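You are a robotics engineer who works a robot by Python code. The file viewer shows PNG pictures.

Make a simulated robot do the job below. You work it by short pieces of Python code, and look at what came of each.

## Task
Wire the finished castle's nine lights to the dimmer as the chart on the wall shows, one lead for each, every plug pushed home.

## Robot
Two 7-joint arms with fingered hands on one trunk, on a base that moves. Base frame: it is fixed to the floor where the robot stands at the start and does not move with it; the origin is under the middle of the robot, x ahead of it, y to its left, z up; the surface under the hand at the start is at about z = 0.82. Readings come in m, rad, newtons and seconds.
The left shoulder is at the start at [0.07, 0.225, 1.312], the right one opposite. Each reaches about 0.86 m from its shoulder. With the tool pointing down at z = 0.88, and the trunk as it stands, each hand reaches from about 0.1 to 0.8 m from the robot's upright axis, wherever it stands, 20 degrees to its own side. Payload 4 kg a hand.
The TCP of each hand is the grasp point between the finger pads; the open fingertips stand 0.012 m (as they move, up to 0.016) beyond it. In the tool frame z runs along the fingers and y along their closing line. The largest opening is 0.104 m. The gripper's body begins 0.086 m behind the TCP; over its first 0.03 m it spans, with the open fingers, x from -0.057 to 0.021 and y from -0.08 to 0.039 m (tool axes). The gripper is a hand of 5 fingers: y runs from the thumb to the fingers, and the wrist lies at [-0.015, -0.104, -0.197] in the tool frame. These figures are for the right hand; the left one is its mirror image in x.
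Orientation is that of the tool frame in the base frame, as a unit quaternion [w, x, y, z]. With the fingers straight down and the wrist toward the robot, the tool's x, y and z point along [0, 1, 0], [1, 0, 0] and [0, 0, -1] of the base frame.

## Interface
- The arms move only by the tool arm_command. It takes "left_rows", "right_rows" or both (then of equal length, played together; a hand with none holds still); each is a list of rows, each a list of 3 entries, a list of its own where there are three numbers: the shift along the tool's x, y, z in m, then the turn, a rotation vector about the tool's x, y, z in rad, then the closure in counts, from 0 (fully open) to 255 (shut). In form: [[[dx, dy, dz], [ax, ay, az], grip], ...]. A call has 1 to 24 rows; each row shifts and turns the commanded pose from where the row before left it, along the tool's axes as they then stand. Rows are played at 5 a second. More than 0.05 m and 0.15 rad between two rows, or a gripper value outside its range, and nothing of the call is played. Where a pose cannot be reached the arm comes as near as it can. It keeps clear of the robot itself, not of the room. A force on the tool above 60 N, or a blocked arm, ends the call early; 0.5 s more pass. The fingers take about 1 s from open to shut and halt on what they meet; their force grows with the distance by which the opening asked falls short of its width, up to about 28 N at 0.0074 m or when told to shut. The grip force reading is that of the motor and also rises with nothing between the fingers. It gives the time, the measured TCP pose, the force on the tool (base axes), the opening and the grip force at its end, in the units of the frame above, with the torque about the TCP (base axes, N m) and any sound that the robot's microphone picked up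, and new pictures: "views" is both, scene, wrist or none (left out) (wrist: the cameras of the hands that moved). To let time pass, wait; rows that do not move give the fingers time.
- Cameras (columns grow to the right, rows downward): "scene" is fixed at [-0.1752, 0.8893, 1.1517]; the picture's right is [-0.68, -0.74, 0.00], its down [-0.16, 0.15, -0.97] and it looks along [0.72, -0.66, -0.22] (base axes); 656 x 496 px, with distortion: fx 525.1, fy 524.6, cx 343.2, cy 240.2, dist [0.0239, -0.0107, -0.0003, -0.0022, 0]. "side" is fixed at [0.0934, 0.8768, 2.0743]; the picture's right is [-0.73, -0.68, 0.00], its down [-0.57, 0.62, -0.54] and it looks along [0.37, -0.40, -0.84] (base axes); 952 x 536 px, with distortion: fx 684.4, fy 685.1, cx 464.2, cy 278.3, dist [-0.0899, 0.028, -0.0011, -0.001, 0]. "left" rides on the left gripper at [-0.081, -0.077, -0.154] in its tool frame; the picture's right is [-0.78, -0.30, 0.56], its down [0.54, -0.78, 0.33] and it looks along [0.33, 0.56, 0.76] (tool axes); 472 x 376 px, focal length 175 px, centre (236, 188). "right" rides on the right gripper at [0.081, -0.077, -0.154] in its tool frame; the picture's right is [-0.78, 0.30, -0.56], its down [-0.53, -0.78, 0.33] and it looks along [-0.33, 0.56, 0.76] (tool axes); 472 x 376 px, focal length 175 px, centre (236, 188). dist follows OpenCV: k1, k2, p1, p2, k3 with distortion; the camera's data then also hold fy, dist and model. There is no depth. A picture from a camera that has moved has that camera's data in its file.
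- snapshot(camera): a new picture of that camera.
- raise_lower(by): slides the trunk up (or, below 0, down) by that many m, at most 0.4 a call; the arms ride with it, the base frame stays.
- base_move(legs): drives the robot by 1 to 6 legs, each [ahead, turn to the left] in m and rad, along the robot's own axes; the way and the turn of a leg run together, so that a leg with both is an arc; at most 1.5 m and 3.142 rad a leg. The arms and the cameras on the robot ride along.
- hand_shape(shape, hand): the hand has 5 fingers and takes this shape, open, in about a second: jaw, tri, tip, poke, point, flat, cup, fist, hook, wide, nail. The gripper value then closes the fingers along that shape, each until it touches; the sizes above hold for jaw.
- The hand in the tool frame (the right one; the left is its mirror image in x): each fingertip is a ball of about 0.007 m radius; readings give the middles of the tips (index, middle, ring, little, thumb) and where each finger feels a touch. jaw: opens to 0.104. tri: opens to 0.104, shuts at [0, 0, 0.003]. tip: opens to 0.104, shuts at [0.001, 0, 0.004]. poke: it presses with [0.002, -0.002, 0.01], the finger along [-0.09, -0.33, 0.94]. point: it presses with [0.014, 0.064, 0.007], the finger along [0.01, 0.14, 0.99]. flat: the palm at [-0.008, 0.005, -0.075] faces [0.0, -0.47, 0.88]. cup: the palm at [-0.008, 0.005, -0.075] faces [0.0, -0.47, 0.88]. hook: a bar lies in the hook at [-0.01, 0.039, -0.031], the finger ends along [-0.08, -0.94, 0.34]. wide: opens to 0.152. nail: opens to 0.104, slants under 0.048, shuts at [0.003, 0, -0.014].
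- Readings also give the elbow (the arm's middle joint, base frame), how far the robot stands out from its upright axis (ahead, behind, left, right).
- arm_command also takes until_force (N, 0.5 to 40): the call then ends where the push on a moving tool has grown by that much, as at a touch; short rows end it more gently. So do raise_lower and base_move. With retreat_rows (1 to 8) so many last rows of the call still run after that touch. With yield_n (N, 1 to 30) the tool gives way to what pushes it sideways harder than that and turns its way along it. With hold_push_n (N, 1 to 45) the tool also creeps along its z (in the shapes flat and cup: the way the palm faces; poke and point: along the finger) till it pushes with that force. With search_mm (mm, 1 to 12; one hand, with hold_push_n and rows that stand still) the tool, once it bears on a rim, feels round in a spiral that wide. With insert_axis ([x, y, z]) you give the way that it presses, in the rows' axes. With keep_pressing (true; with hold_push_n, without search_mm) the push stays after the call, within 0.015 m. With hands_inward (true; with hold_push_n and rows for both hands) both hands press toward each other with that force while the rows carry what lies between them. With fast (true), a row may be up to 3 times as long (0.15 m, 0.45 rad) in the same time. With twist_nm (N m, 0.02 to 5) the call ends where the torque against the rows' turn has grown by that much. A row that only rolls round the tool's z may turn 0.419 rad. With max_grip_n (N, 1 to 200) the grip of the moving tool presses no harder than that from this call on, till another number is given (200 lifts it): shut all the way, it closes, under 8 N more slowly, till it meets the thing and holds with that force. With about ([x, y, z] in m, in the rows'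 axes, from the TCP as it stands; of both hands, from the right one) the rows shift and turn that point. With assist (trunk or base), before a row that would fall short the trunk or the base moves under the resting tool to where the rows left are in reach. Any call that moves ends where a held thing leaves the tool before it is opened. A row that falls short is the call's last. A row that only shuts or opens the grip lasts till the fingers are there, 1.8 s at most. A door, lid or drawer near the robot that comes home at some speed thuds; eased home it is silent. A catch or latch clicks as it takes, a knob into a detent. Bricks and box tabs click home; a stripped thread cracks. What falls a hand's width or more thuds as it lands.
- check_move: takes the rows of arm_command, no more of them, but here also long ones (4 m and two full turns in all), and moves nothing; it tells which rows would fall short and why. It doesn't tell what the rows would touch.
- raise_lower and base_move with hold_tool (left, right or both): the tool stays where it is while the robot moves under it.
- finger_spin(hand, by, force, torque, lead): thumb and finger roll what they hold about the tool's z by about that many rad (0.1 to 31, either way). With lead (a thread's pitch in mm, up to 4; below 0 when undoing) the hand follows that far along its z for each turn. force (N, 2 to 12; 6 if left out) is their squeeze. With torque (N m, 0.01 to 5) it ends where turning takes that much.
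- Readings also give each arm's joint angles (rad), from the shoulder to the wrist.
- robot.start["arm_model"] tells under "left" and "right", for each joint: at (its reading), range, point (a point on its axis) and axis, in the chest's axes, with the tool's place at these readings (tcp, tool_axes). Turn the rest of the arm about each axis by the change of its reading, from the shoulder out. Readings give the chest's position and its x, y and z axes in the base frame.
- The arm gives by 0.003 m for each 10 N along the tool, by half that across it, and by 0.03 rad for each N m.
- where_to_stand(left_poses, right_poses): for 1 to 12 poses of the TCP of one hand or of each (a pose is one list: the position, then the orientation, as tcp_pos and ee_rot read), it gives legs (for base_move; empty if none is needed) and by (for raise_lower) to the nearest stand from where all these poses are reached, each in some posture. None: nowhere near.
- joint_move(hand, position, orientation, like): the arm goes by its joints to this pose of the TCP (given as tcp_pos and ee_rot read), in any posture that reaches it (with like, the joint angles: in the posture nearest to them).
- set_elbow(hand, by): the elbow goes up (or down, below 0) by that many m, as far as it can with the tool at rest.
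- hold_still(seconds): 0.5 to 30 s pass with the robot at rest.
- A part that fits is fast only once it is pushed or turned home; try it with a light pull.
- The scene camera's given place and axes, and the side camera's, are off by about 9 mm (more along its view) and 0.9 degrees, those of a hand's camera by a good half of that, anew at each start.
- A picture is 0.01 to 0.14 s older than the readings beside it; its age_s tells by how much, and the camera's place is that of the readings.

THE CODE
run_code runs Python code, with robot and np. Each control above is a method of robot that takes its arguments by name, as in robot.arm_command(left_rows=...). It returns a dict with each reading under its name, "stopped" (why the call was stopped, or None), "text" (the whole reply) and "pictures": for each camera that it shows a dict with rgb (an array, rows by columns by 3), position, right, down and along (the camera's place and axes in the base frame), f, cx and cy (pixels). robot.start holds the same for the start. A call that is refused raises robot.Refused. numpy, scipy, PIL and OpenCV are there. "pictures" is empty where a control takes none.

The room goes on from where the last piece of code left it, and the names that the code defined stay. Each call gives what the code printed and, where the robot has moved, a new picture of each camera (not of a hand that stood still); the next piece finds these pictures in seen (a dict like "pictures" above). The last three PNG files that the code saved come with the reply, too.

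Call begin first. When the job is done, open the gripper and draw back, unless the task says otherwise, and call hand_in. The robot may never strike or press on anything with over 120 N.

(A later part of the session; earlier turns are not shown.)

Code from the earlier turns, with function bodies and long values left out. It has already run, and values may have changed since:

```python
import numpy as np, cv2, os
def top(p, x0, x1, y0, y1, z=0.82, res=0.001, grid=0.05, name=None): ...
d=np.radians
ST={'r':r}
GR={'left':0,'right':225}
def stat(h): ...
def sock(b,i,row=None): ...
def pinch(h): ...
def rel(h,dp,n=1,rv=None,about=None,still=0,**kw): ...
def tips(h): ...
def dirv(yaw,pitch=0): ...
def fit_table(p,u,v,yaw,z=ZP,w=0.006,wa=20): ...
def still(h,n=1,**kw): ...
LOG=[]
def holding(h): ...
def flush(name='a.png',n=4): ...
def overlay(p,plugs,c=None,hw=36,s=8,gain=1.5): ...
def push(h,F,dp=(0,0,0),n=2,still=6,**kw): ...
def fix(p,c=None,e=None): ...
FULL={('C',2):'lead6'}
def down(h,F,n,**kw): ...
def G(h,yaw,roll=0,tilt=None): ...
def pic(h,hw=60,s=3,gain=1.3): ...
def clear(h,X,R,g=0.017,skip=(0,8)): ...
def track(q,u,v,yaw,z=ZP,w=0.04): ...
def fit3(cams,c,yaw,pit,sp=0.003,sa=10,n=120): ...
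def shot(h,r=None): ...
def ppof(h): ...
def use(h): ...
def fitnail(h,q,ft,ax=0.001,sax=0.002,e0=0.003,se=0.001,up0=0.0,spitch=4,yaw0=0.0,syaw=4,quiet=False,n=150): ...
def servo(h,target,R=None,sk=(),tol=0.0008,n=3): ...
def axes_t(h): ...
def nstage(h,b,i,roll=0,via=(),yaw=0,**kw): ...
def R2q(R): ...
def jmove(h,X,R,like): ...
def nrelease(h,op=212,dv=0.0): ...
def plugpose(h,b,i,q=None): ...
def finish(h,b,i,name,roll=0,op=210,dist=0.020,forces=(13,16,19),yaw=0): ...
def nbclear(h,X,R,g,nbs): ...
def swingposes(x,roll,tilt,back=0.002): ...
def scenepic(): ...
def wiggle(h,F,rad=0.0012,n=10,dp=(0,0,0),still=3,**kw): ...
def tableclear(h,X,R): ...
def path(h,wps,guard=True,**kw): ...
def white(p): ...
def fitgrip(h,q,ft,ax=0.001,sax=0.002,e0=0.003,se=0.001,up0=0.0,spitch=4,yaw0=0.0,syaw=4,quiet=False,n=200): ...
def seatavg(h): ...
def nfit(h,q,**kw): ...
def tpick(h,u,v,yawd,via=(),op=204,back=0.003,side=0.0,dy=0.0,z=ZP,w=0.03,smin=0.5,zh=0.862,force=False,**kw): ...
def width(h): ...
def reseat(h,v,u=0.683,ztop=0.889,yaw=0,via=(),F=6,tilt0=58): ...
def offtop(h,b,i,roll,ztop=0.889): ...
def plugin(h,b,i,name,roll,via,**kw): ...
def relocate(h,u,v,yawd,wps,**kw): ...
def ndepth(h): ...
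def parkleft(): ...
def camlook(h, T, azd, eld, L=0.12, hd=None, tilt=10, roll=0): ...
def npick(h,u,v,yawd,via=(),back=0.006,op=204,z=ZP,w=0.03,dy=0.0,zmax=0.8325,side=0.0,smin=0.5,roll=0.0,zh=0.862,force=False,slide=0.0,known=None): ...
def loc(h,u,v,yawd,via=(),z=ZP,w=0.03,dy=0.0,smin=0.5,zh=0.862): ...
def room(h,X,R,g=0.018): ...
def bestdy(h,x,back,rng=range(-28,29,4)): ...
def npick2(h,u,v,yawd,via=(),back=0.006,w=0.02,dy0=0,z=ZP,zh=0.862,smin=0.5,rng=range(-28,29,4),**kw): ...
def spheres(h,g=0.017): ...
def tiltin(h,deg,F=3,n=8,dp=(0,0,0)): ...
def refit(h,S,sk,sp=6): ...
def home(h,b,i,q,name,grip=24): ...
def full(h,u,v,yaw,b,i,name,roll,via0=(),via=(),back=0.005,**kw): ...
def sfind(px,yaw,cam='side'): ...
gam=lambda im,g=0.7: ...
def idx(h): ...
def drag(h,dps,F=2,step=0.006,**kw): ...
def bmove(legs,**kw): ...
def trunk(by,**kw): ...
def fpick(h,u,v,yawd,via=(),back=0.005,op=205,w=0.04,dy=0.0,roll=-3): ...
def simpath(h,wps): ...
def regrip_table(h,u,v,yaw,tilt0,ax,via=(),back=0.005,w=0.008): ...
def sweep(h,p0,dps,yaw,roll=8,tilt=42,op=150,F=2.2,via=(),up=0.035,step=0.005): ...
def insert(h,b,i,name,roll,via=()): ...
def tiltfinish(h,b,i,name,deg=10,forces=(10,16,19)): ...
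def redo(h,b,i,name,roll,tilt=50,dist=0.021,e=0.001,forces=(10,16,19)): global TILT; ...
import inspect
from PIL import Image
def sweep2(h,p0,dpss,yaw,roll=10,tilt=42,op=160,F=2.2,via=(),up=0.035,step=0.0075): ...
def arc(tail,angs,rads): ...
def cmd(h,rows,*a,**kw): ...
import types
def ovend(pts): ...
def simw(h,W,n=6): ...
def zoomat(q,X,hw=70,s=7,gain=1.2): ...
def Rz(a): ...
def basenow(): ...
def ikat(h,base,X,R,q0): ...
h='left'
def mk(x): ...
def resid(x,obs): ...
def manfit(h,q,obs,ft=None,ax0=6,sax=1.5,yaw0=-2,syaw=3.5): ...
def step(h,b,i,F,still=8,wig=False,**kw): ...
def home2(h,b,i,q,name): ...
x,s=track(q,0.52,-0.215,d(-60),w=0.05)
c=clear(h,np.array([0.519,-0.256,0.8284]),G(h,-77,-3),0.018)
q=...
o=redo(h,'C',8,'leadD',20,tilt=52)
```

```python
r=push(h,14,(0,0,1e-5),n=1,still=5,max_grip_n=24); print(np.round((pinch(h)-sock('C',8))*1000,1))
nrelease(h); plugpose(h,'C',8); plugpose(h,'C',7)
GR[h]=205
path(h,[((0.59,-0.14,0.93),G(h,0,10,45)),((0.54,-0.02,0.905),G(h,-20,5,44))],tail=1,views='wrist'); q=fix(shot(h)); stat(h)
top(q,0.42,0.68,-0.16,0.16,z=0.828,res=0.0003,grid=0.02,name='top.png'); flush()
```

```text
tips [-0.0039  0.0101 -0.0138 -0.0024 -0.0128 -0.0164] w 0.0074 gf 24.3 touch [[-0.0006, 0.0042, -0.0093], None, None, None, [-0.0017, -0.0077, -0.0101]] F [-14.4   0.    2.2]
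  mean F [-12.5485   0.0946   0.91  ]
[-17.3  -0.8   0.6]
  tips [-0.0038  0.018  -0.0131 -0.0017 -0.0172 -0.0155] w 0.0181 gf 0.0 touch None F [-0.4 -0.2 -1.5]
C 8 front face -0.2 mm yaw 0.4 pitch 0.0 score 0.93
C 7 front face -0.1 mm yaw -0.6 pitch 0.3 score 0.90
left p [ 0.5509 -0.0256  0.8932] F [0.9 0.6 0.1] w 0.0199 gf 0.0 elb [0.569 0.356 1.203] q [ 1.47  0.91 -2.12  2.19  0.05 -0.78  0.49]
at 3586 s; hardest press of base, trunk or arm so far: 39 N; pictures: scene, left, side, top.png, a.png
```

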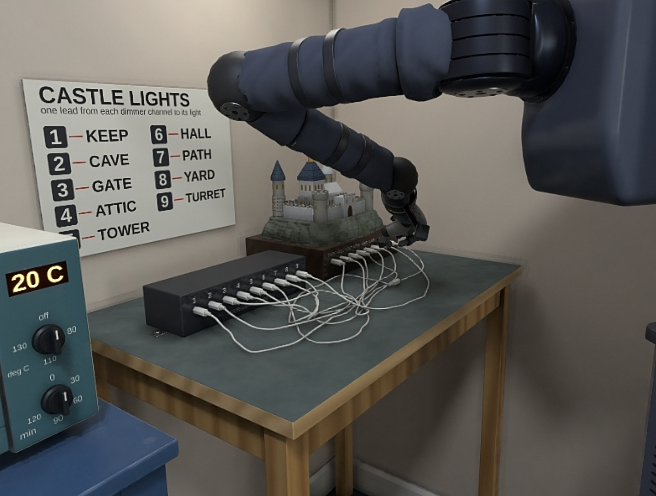

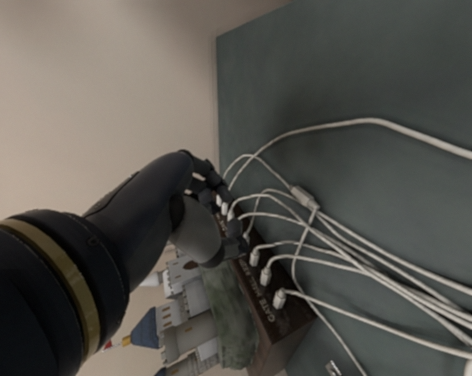

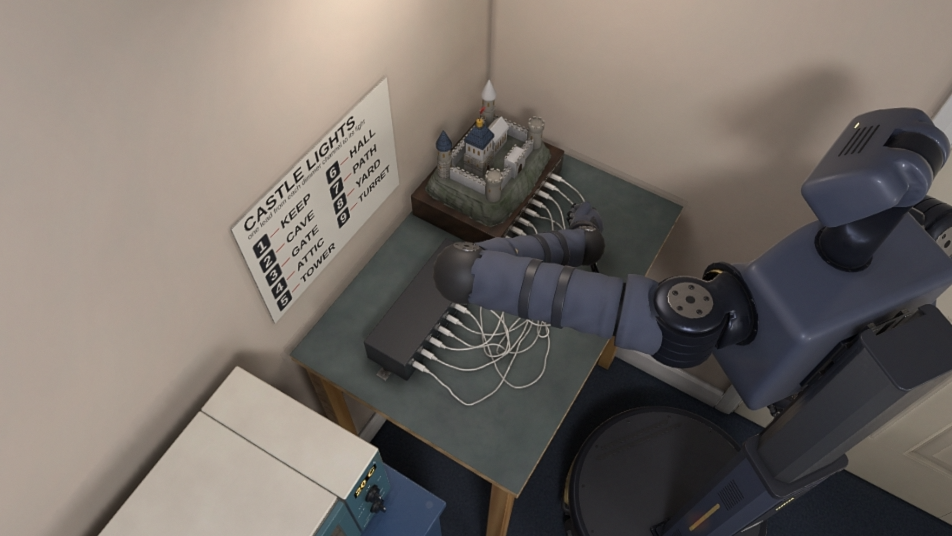

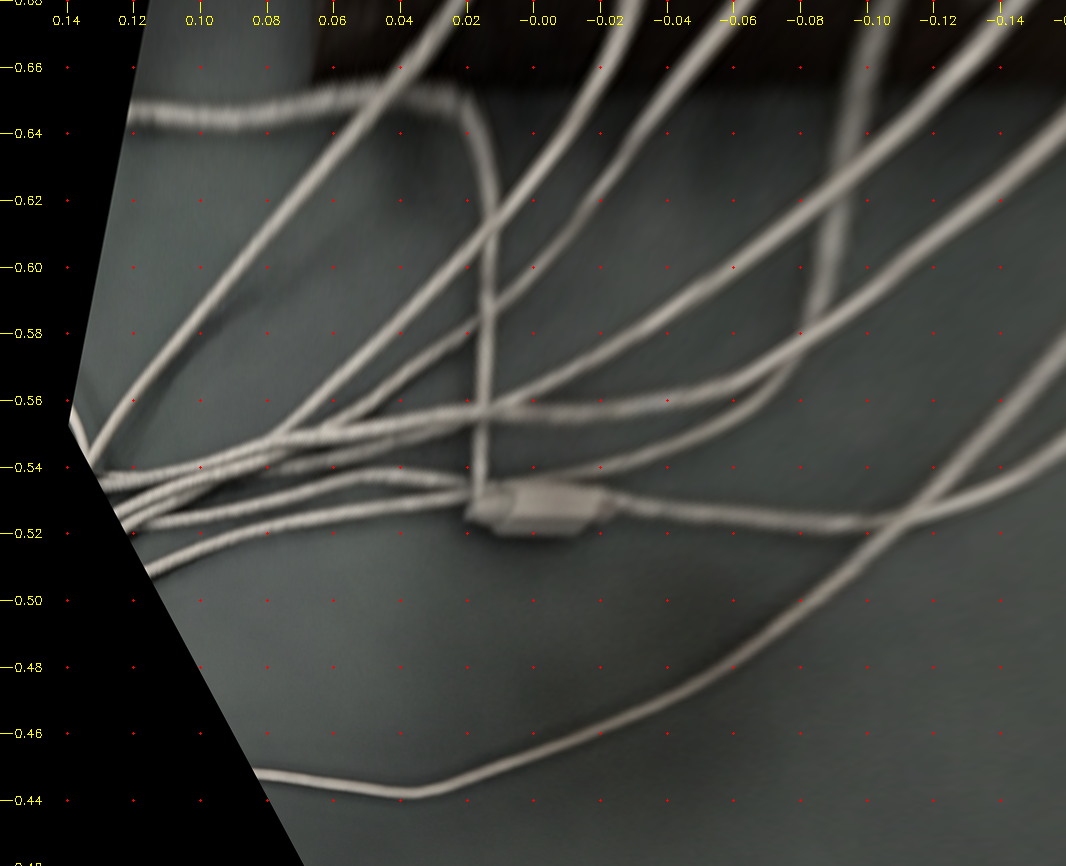

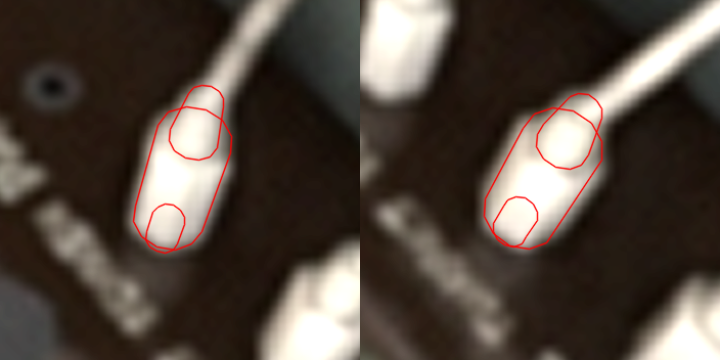

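```python
GR[h]=205; TILT=d(45); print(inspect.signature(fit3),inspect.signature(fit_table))
qA=q
path(h,[((0.53,0.0,0.89),G(h,-60,0,40)),((0.527,0.002,0.866),G(h,-90,0,34))],tail=1,views='wrist'); qB=fix(shot(h)); stat(h)
for z in (0.8265,0.828,0.8295,0.831,0.833):
    xa,sa=track(qA,0.527,-0.003,d(-92),z=z,w=0.012); xb,sb=track(qB,0.527,-0.003,d(-92),z=z,w=0.012); print(z,xa[:2],round(np.degrees(xa[2])),round(sa,2),'|',xb[:2],round(np.degrees(xb[2])),round(sb,2))
    if z==0.8295: LOG.append(overlay(qB,[(np.r_[xb[:2],z],dirv(xb[2]))],hw=45,s=8))
flush()
```

```text
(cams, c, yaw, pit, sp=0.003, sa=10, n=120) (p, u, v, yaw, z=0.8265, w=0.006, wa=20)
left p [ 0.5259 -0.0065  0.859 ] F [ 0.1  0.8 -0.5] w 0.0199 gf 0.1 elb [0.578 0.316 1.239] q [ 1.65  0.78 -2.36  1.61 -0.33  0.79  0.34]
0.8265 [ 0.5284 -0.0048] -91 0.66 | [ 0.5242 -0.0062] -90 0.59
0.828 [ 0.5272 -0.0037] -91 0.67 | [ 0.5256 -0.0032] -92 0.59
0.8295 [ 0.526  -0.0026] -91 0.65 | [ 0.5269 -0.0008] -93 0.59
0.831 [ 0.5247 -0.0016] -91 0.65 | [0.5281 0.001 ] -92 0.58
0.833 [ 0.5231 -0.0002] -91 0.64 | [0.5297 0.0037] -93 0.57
at 3594 s; hardest press of base, trunk or arm so far: 39 N; pictures: scene, left, side, a.png
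```

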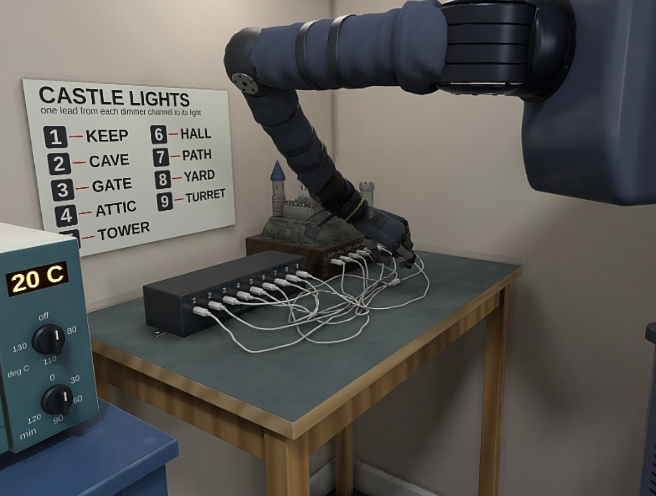

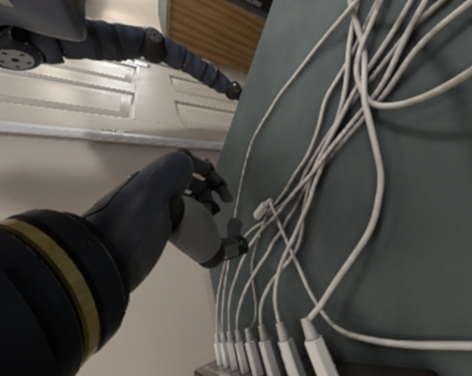

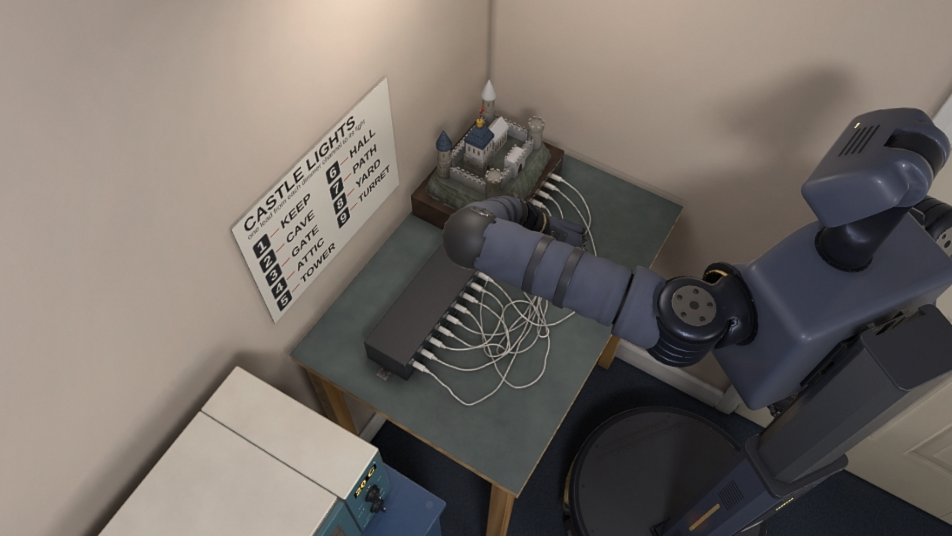

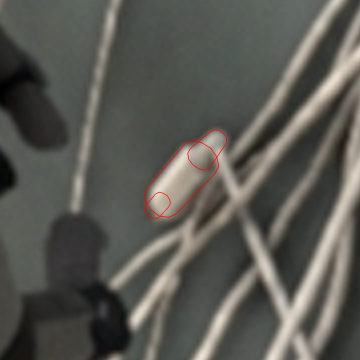

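```python
TILT=d(42); R=G(h,-92,0); X=np.array([0.5265,0.0005,0]); GR[h]=208
path(h,[(X+[0,0,0.845],R,0.008)],tail=1); servo(h,X+[0,0,0.840],R) if False else None
path(h,[(X+[0,0,0.8305],R,0.003)],until_force=2,ok=True,tail=2,views='wrist'); print(pinch(h)); tips(h); pic(h,30,6,1.5)
GR[h]=255; still(h,6,ok=True,max_grip_n=7,views='wrist'); tips(h); pic(h,30,6,1.5)
rel(h,(-0.004,0,0.012),n=2,still=2,ok=True,max_grip_n=12,views='wrist'); tips(h); pic(h,45,4,1.5); print(width(h),ndepth(h) if holding(h) else None); flush()
```

```text
[0.5272 0.0015 0.8298]
  tips [-0.0028  0.0159 -0.0131 -0.0025 -0.0168 -0.0158] w 0.0193 gf 0.0 touch None F [ 0.8 -0.2 -0.1]
  tips [-0.0021  0.0107 -0.0133 -0.0027 -0.0115 -0.0145] w 0.0085 gf 7.0 touch [[-0.0021, 0.0058, -0.0102], None, None, None, [-0.0011, -0.0056, -0.0099]] F [ 0.5 -0.9  0.4]
  tips [-0.0037  0.011  -0.0136 -0.003  -0.0119 -0.0157] w 0.008 gf 11.8 touch [[-0.0021, 0.0067, -0.0091], None, None, None, [-0.0016, -0.0061, -0.0091]] F [0.1 0.1 0.5]
0.008 0.0055499999999999985
at 3607 s; hardest press of base, trunk or arm so far: 39 N; pictures: scene, left, side, a.png
```

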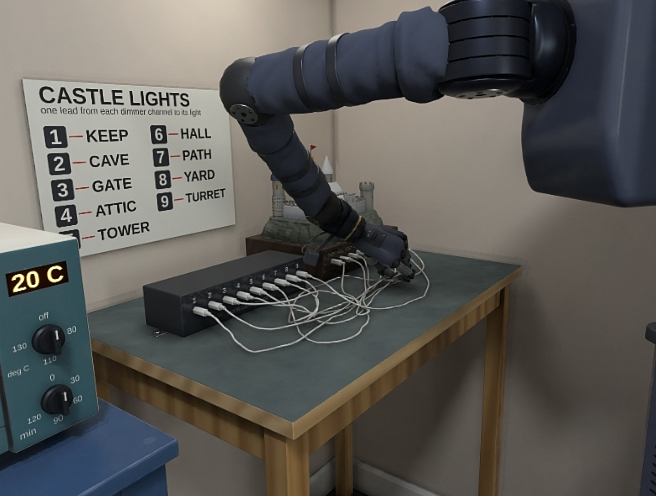

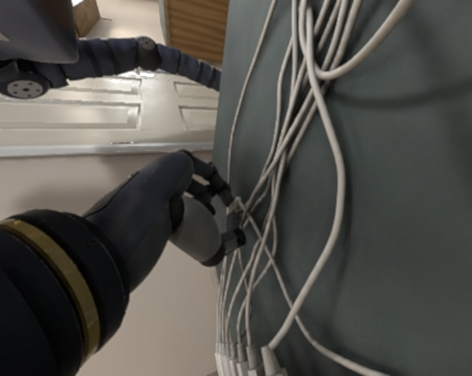

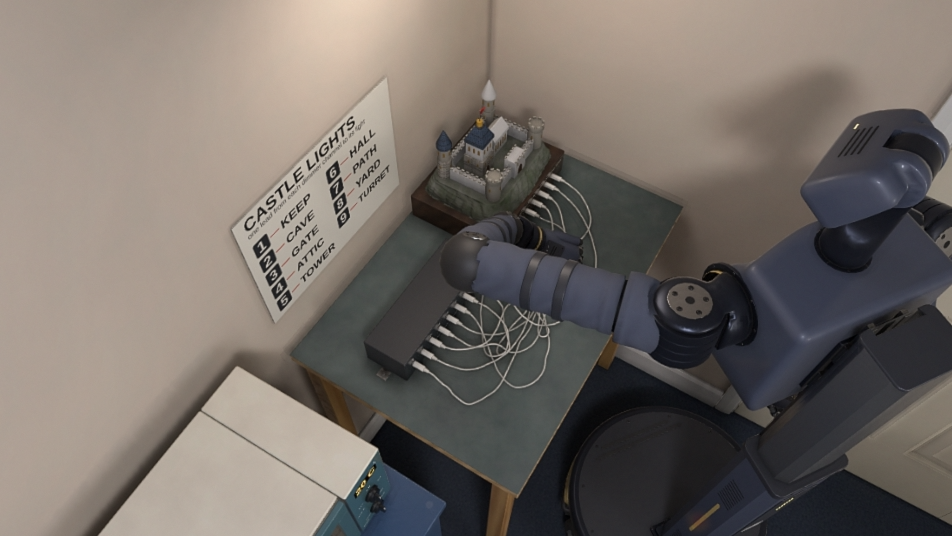

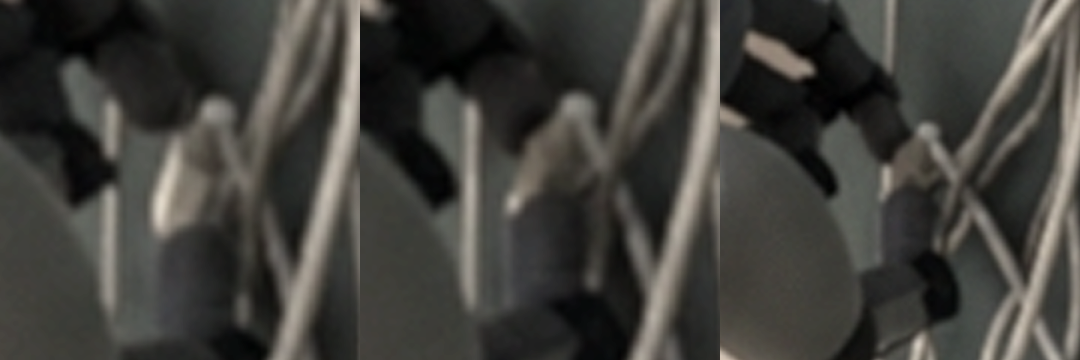

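```python
CR=[]
def sidecrop(box=(440,255,590,405),s=5):
    p=robot.snapshot(camera='side')['pictures']['side']; CR.append(Image.fromarray(p['rgb']).crop(box).resize(((box[2]-box[0])*s,(box[3]-box[1])*s),Image.LANCZOS))
sidecrop(s=4)
for X in ((0.495,-0.05,0.852),(0.485,-0.11,0.862),(0.48,-0.16,0.862)):
    r=path(h,[(X,G(h,-95,0),0.006)],until_force=3,ok=True,tail=1,views='wrist'); print(pinch(h)); tips(h); pic(h,45,4,1.5); sidecrop(s=4)
    if not holding(h) or ST['r']['stopped']: break
W_=Image.new('RGB',(1200,1200))
for k,im in enumerate(CR): W_.paste(im,(600*(k%2),600*(k//2)))
W_.save('b.png'); flush()
```

```text
[ 0.496  -0.0484  0.8543]
  tips [-0.0037  0.011  -0.0136 -0.003  -0.0119 -0.0157] w 0.0079 gf 11.9 touch [[-0.0032, 0.0056, -0.0087], None, None, None, [-0.0002, -0.006, -0.008]] F [ 0.2  0.6 -0.4]
[ 0.4833 -0.1121  0.8628]
  tips [-0.0037  0.011  -0.0136 -0.003  -0.0119 -0.0157] w 0.0078 gf 12.0 touch [[-0.0027, 0.0063, -0.0085], None, None, None, [-0.0019, -0.0062, -0.0084]] F [0.2 1.  0.7]
[ 0.4798 -0.1577  0.8613]
  tips [-0.0037  0.011  -0.0136 -0.003  -0.0119 -0.0157] w 0.0078 gf 11.8 touch [[-0.0018, 0.0057, -0.0073], None, None, None, [-0.002, -0.0066, -0.008]] F [ 0.1  1.  -0.8]
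at 3618 s; hardest press of base, trunk or arm so far: 39 N; pictures: scene, left, side, b.png, a.png
```

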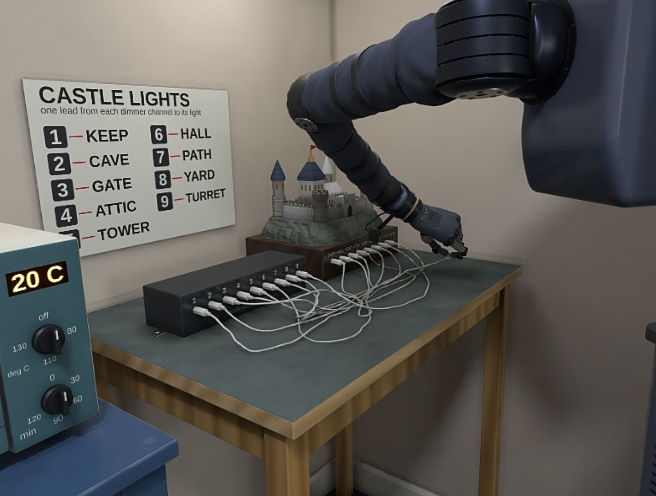

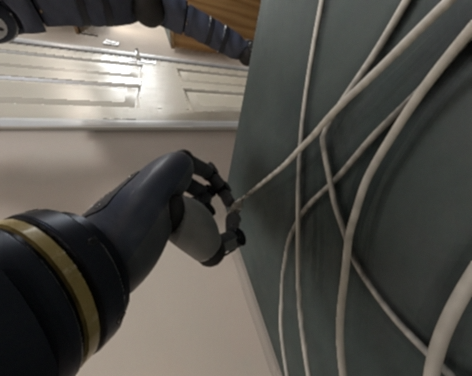

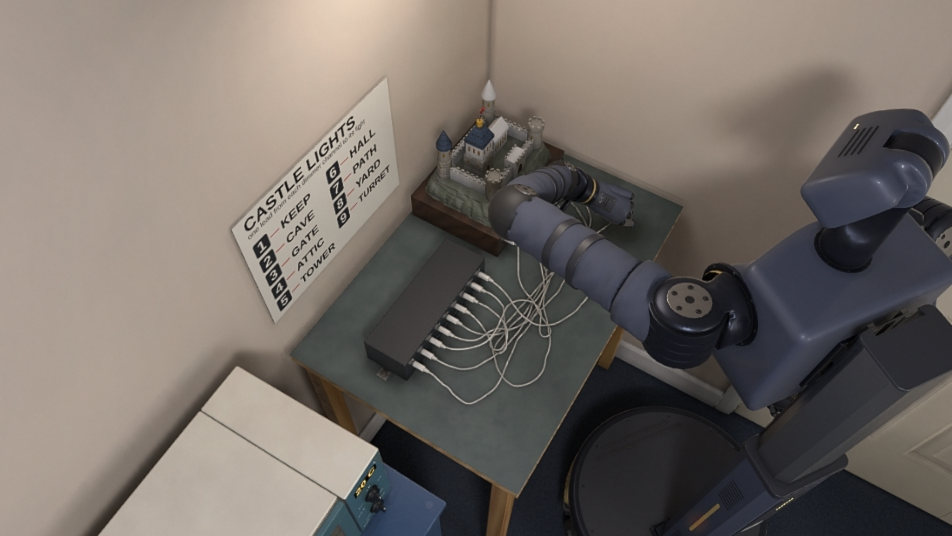

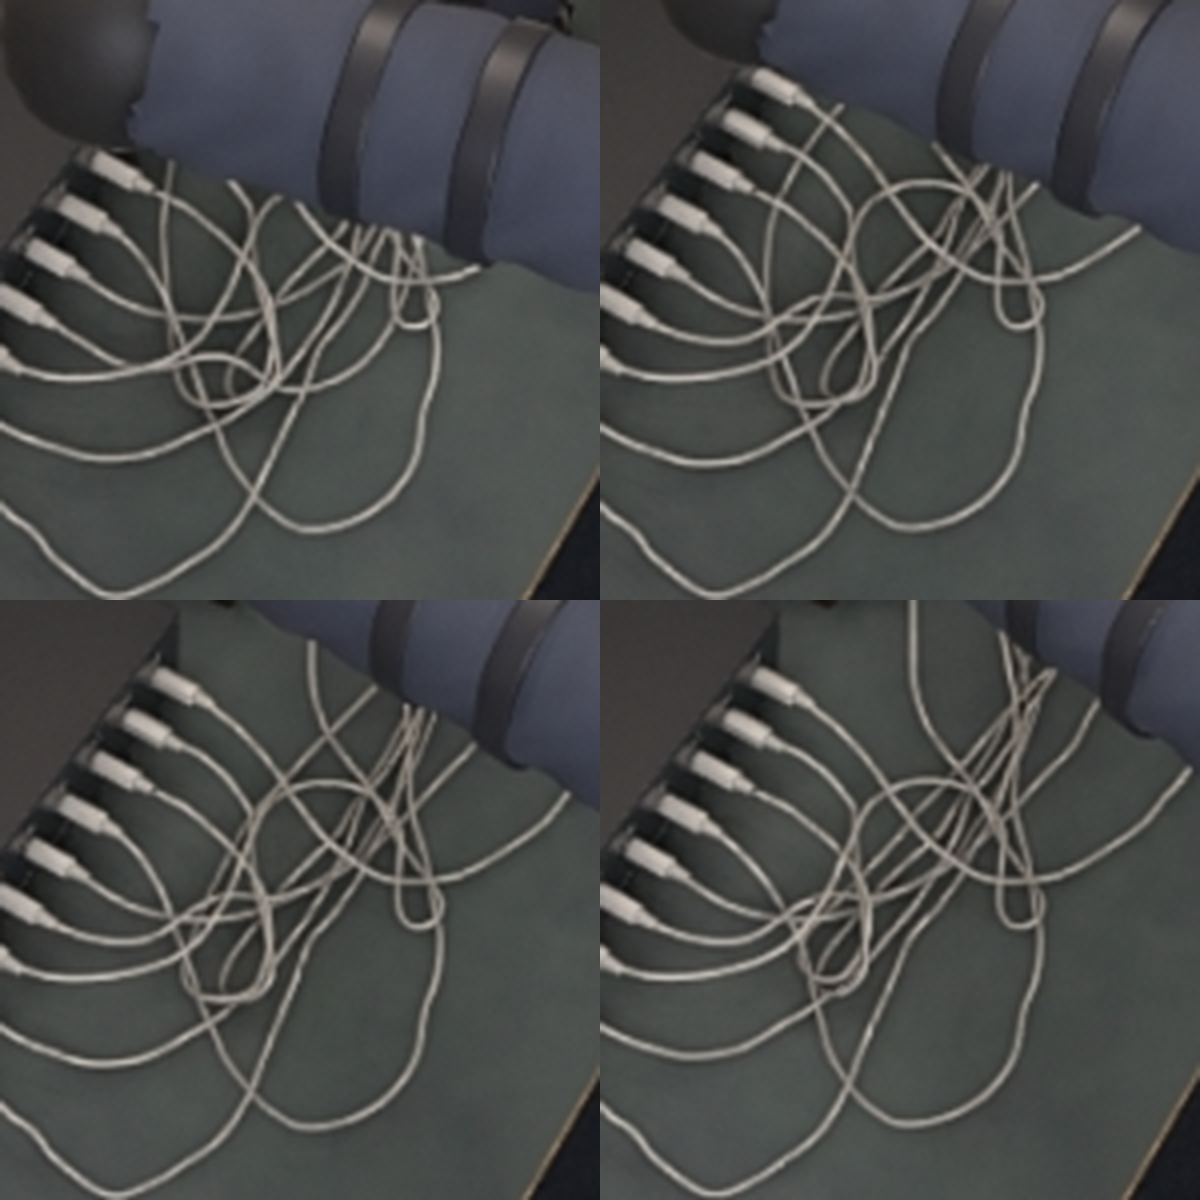

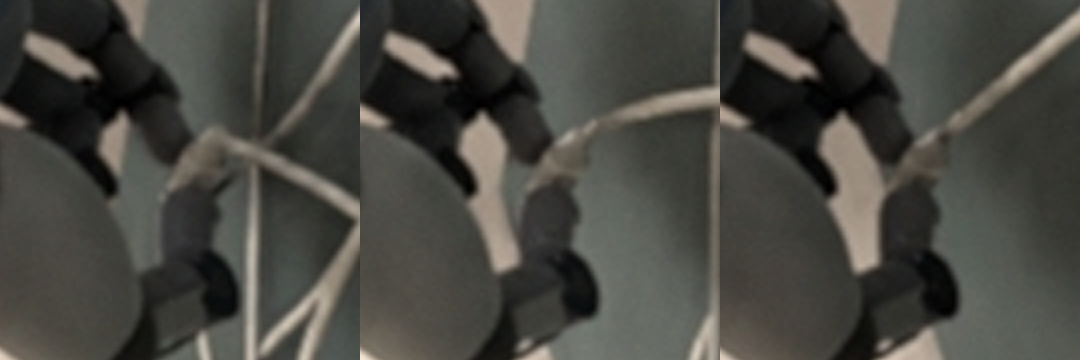

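```python
CR=[]
for X in ((0.475,-0.20,0.858),(0.465,-0.23,0.85),(0.455,-0.245,0.845)):
    r=path(h,[(X,G(h,-98,0),0.005)],until_force=2.5,ok=True,tail=1,views='wrist'); print(pinch(h)); tips(h); pic(h,45,4,1.5); sidecrop((455,265,555,365),6)
    if not holding(h) or ST['r']['stopped']: break
W_=Image.new('RGB',(1800,600))
for k,im in enumerate(CR): W_.paste(im,(600*k,0))
W_.save('b.png'); stat(h); flush()
```

```text
[ 0.4761 -0.2015  0.8579]
  tips [-0.0037  0.011  -0.0136 -0.003  -0.0119 -0.0157] w 0.0078 gf 11.9 touch [[-0.0018, 0.0062, -0.008], None, None, None, [-0.0028, -0.0062, -0.0078]] F [-0.5  0.1  0.6]
[ 0.4652 -0.229   0.8509]
  tips [-0.0037  0.011  -0.0136 -0.003  -0.0119 -0.0157] w 0.0078 gf 12.2 touch [[-0.0023, 0.0057, -0.0072], None, None, None, [-0.0018, -0.0058, -0.0081]] F [-0.4 -0.5 -0.2]
[ 0.4544 -0.2459  0.8442]
  tips [-0.0037  0.011  -0.0136 -0.003  -0.0119 -0.0157] w 0.0078 gf 12.0 touch [[-0.0024, 0.0056, -0.008], None, None, None, [-0.0023, -0.006, -0.0081]] F [-0.7  0.2  0.9]
left p [ 0.4526 -0.257   0.8355] F [-0.7  0.2  0.9] w 0.0078 gf 12.0 elb [0.521 0.112 1.151] q [ 1.35  0.12 -2.06  0.92 -0.29  0.91  0.35]
at 3624 s; hardest press of base, trunk or arm so far: 39 N; pictures: scene, left, side, b.png, a.png
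```

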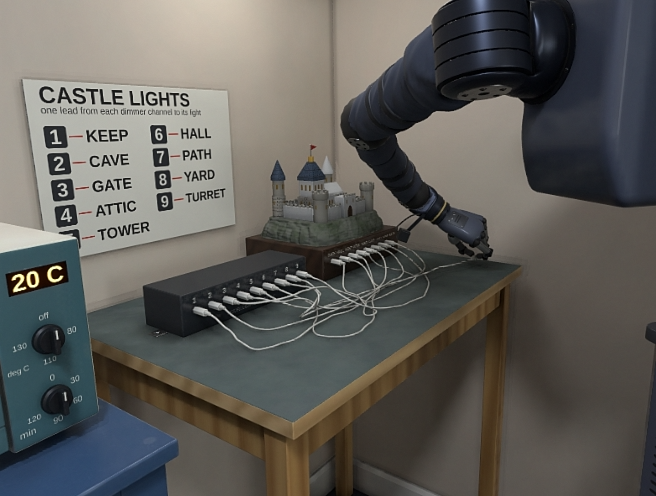

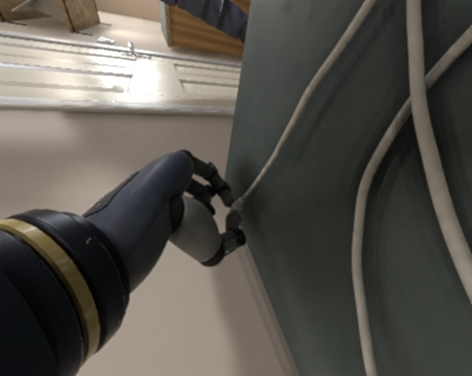

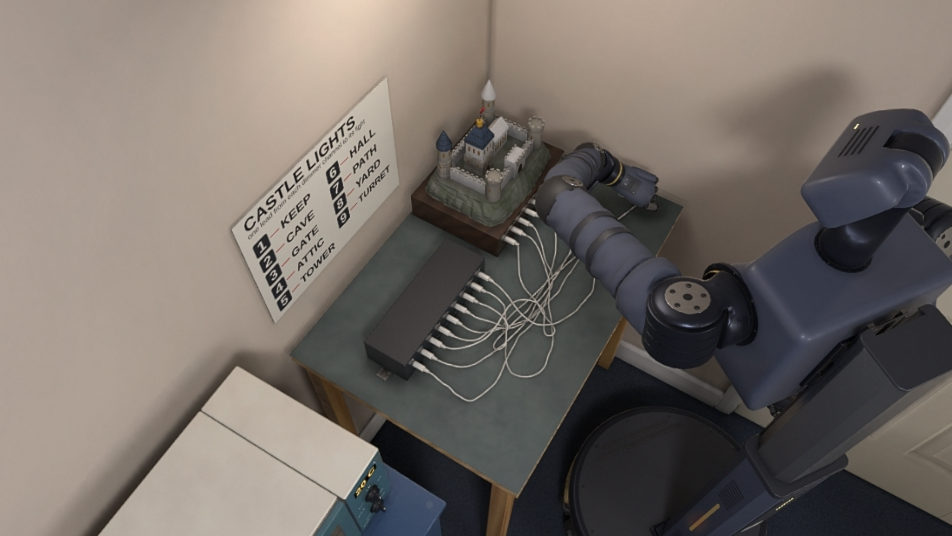

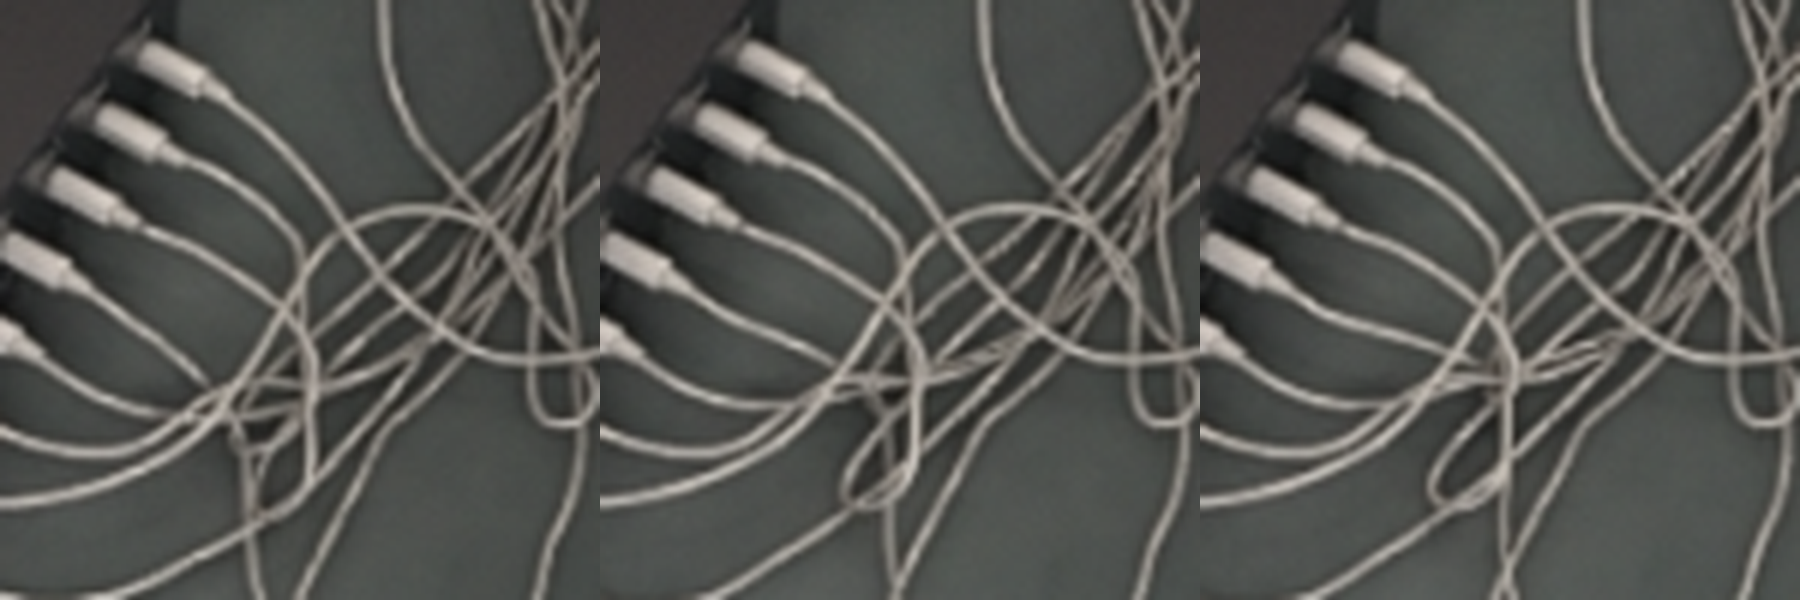

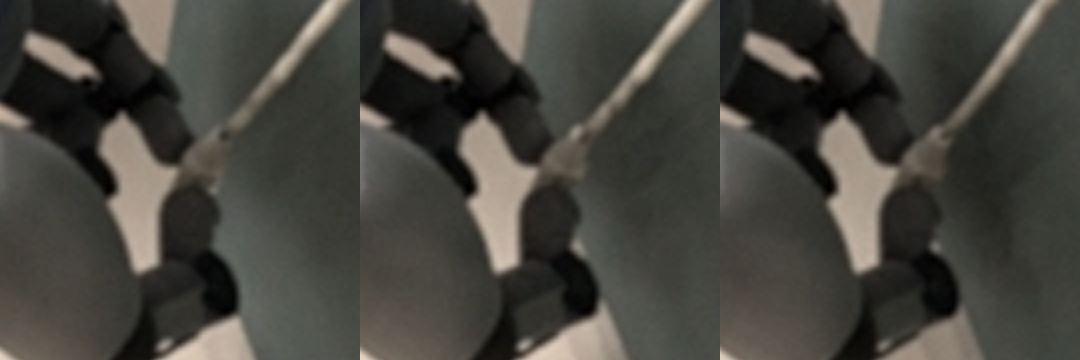

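```python
TILT=d(45)
use(h); path(h,[((0.50,-0.228,0.842),G(h,-75,-3,42),0.012),((0.50,-0.228,0.834),None,0.004)],tail=1,ok=True); tips(h)
down(h,2,3); print('set down',pinch(h)); GR[h]=205; down(h,1,3)
X=pinch(h); path(h,[(X+[0,0,0.012],None,0.006)],tail=0)
ok=npick2(h,0.501,-0.232,-78,back=0.006,roll=-3,op=205,w=0.025,dy0=0,rng=range(0,1))
print(ok,width(h)); stat(h)
if ok and width(h)>0.006:
    print('wall room at c9',clear(h,sock('C',9)-[0.03,0,0],G(h,0,20),0.0115))
    q=nstage(h,'C',9,roll=20,via=[((0.53,-0.225,0.862),G(h,-45,3),0.03),((0.575,-0.215,0.875),G(h,-12,12),0.03)]); ST['q']=q
    if q is not None and ST['fit'][4]>12 and ST['fit'][1]<0.0029:
        sn,q=home2(h,'C',9,q,'lead2'); ST['q']=q; print(sn)
        if sn: nrelease(h); plugpose(h,'C',9)
stat(h); flush()
```

```text
tips [-0.0037  0.011  -0.0136 -0.003  -0.0119 -0.0157] w 0.0078 gf 12.0 touch [[-0.0024, 0.0053, -0.0085], None, None, None, [-0.0021, -0.006, -0.0081]] F [0.5 0.  0. ]
set down [ 0.4987 -0.2262  0.8309]
t 3630.3 at [ 0.4991 -0.2332] -73.9 0.82
t 3631.1 at [ 0.4982 -0.2323] -75.2 0.86
  dy 0 room 53.1
STOPPED left stopped in row 6 (left hand): the force on the tool changed by as much as was asked; the commanded pose now lies on the row's line, as far along as the tool got
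  touch [ 0.4972 -0.227   0.8289]
  tips [-0.0017  0.0177 -0.014  -0.002  -0.0183 -0.0148] w 0.0208 gf 0.1 touch [None, None, None, None, [-0.008, -0.0138, -0.008]] F [0.  1.1 4. ]
  tips [-0.0037  0.0106 -0.0138 -0.002  -0.0129 -0.0162] w 0.0076 gf 6.0 touch [[-0.0038, 0.0053, -0.0101], None, None, None, [-0.0027, -0.007, -0.0116]] F [-0.1  0.2  3.5]
  z 0.8277 depth 0.00415
  tips [-0.0044  0.0079 -0.0134 -0.0022 -0.0125 -0.0155] w 0.0063 gf 5.3 touch [[-0.0022, 0.0038, -0.0098], None, None, None, [-0.0024, -0.0082, -0.012]] F [ 0.4  0.2 -0.3]
True 0.0063
left p [ 0.5    -0.2399  0.8312] F [ 0.4  0.2 -0.3] w 0.0063 gf 5.3 elb [0.55  0.179 1.136] q [ 1.29  0.34 -1.96  1.18 -0.28  0.52  0.46]
wall room at c9 (0.0212, 'castle', 6)
  tips [-0.0043  0.0089 -0.0131 -0.0022 -0.0125 -0.0155] w 0.0065 gf 5.2 touch [[-0.0004, 0.0039, -0.0097], None, None, None, [-0.0023, -0.0079, -0.0108]] F [0.5 0.7 0.3]
no rings
  nailfit: ax 4.5 e 2.0 yaw -1.0 noseup 6.8 score 22.8
t 3641.6 tip-sock [-11.    2.5   4.2]
no rings
  nailfit: ax 4.9 e 2.0 yaw -0.6 noseup 6.6 score 22.2
t 3642.5 tip-sock [-4.3 -0.6  0.1] axis [ 1.    -0.011 -0.012]
  tips [-0.0043  0.0089 -0.0131 -0.0022 -0.0125 -0.0155] w 0.0065 gf 5.7 touch [[-0.0011, 0.0038, -0.0102], None, None, None, [-0.0017, -0.0076, -0.0113]] F [-0.1  0.7 -0.2]
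  pre [-2.5  0.2 -0.8]
STOPPED left stopped in row 7 (left hand): the held thing left the tool; the commanded pose is now the measured one
  tips [-0.0042  0.0049 -0.0142 -0.0032 -0.0084 -0.0137] w 0.0002 gf 4.5 touch None F [-0.1  0.3 -1. ]
  mean F [ 0.0865 -0.0268  0.    ]
LOST
False
left p [ 0.6509 -0.2112  0.8544] F [-0.1  0.3 -1. ] w 0.0002 gf 4.5 elb [0.531 0.114 1.182] q [ 1.44  0.14 -2.    1.09  0.96 -0.83  0.08]
at 3646 s; hardest press of base, trunk or arm so far: 39 N; pictures: scene, left, side, a.png
```

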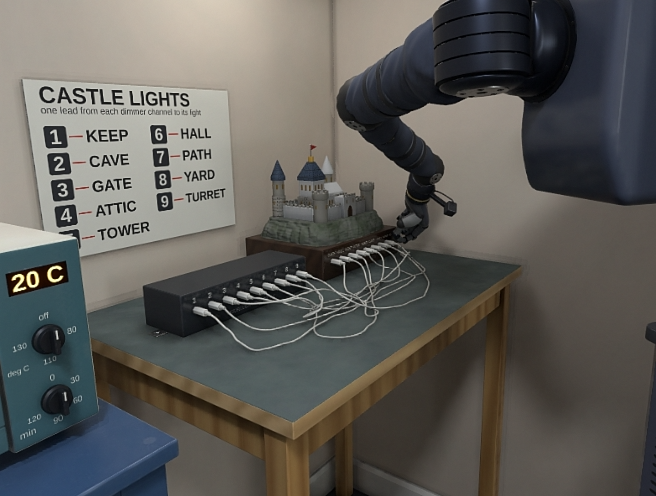

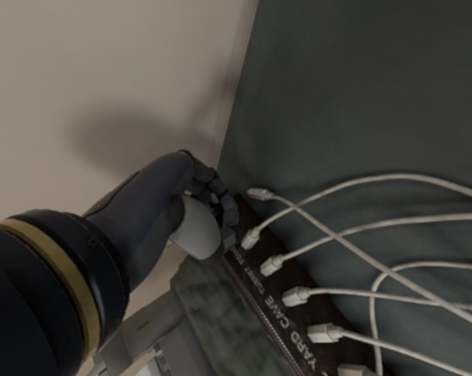

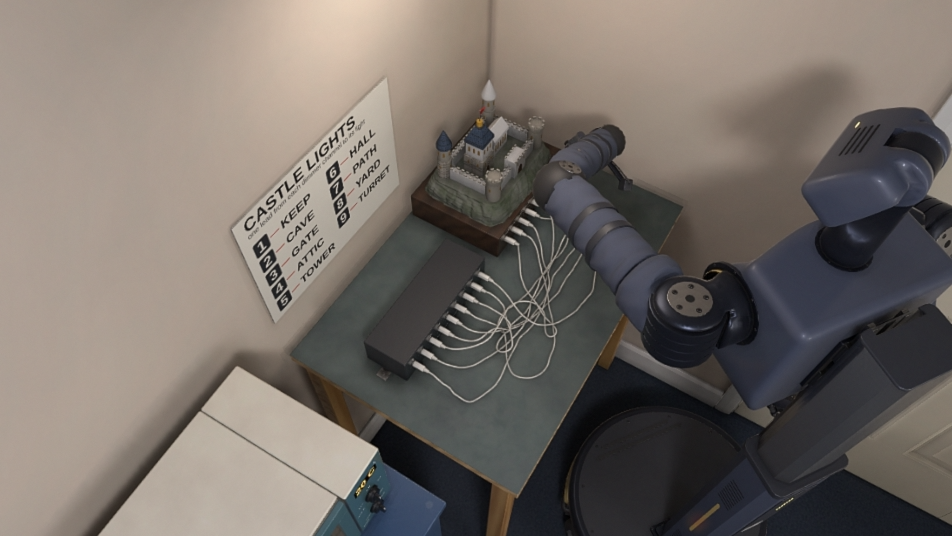

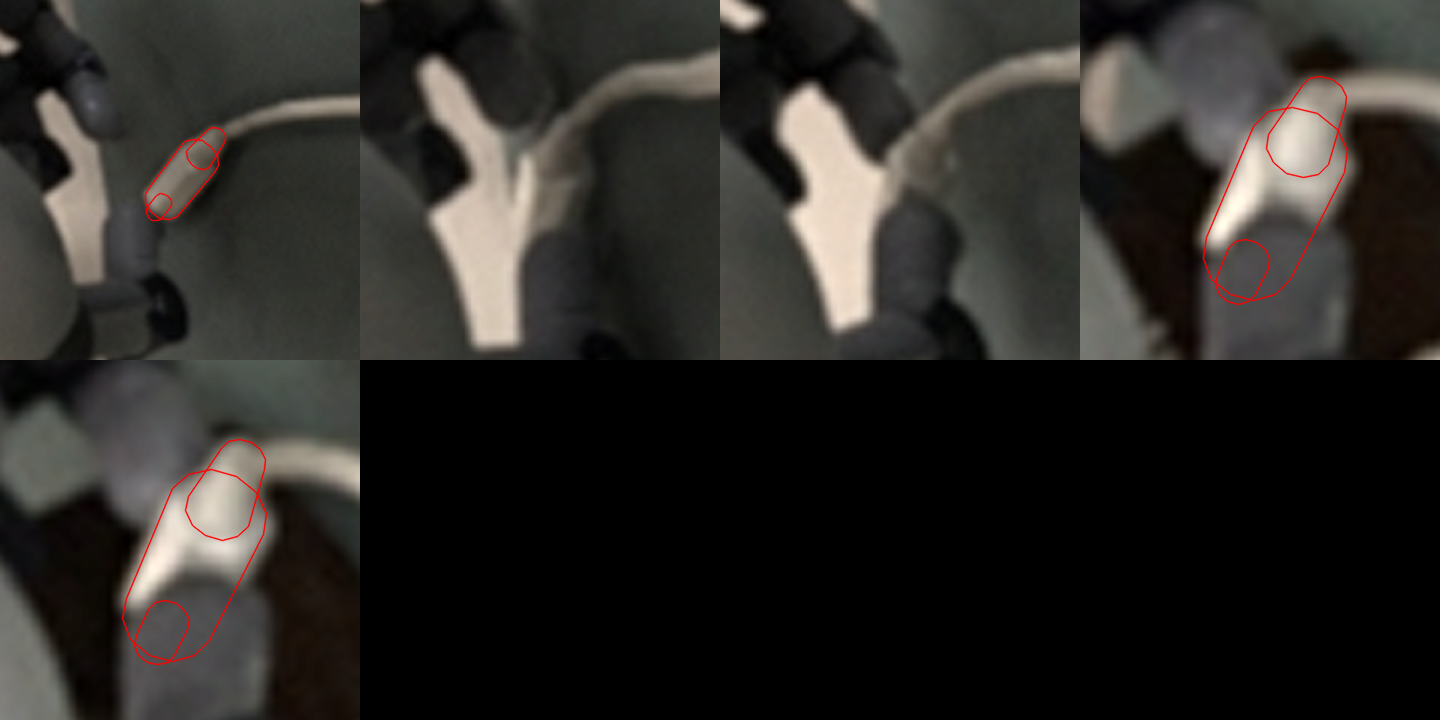

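```python
GR[h]=205; X=pinch(h)
path(h,[(X+[-0.02,0,0.02],None,0.015),((0.57,-0.215,0.89),G(h,-35,0,44))],tail=1,views='wrist'); q=fix(shot(h)); stat(h)
top(q,0.46,0.68,-0.32,-0.06,z=0.826,res=0.0003,grid=0.02,name='top.png')
x,s=track(q,0.63,-0.225,d(-50),w=0.04); print(x[:2],np.degrees(x[2]),s)
import linecache
co=fitnail.__code__; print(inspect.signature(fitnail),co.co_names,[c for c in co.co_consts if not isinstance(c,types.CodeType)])
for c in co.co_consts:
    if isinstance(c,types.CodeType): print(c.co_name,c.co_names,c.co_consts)
```

```text
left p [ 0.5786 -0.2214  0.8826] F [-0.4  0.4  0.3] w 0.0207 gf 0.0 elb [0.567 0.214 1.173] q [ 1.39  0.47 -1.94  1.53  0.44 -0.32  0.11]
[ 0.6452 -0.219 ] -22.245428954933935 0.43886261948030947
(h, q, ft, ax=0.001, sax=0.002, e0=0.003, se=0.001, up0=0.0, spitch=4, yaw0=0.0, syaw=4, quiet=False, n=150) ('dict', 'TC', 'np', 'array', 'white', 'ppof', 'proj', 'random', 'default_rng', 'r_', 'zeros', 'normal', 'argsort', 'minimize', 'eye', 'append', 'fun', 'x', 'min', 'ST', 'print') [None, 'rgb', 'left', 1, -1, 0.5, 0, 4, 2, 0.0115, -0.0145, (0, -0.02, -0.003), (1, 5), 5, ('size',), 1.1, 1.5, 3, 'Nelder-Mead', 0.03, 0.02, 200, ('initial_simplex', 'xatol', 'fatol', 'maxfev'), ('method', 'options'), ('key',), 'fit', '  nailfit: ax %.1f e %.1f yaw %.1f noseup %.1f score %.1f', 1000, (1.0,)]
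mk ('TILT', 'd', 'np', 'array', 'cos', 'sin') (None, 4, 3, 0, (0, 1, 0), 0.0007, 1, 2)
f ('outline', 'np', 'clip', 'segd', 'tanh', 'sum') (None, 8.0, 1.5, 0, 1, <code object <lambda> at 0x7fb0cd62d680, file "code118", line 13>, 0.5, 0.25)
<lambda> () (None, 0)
at 3653 s; hardest press of base, trunk or arm so far: 39 N; pictures: scene, left, side, top.png
```

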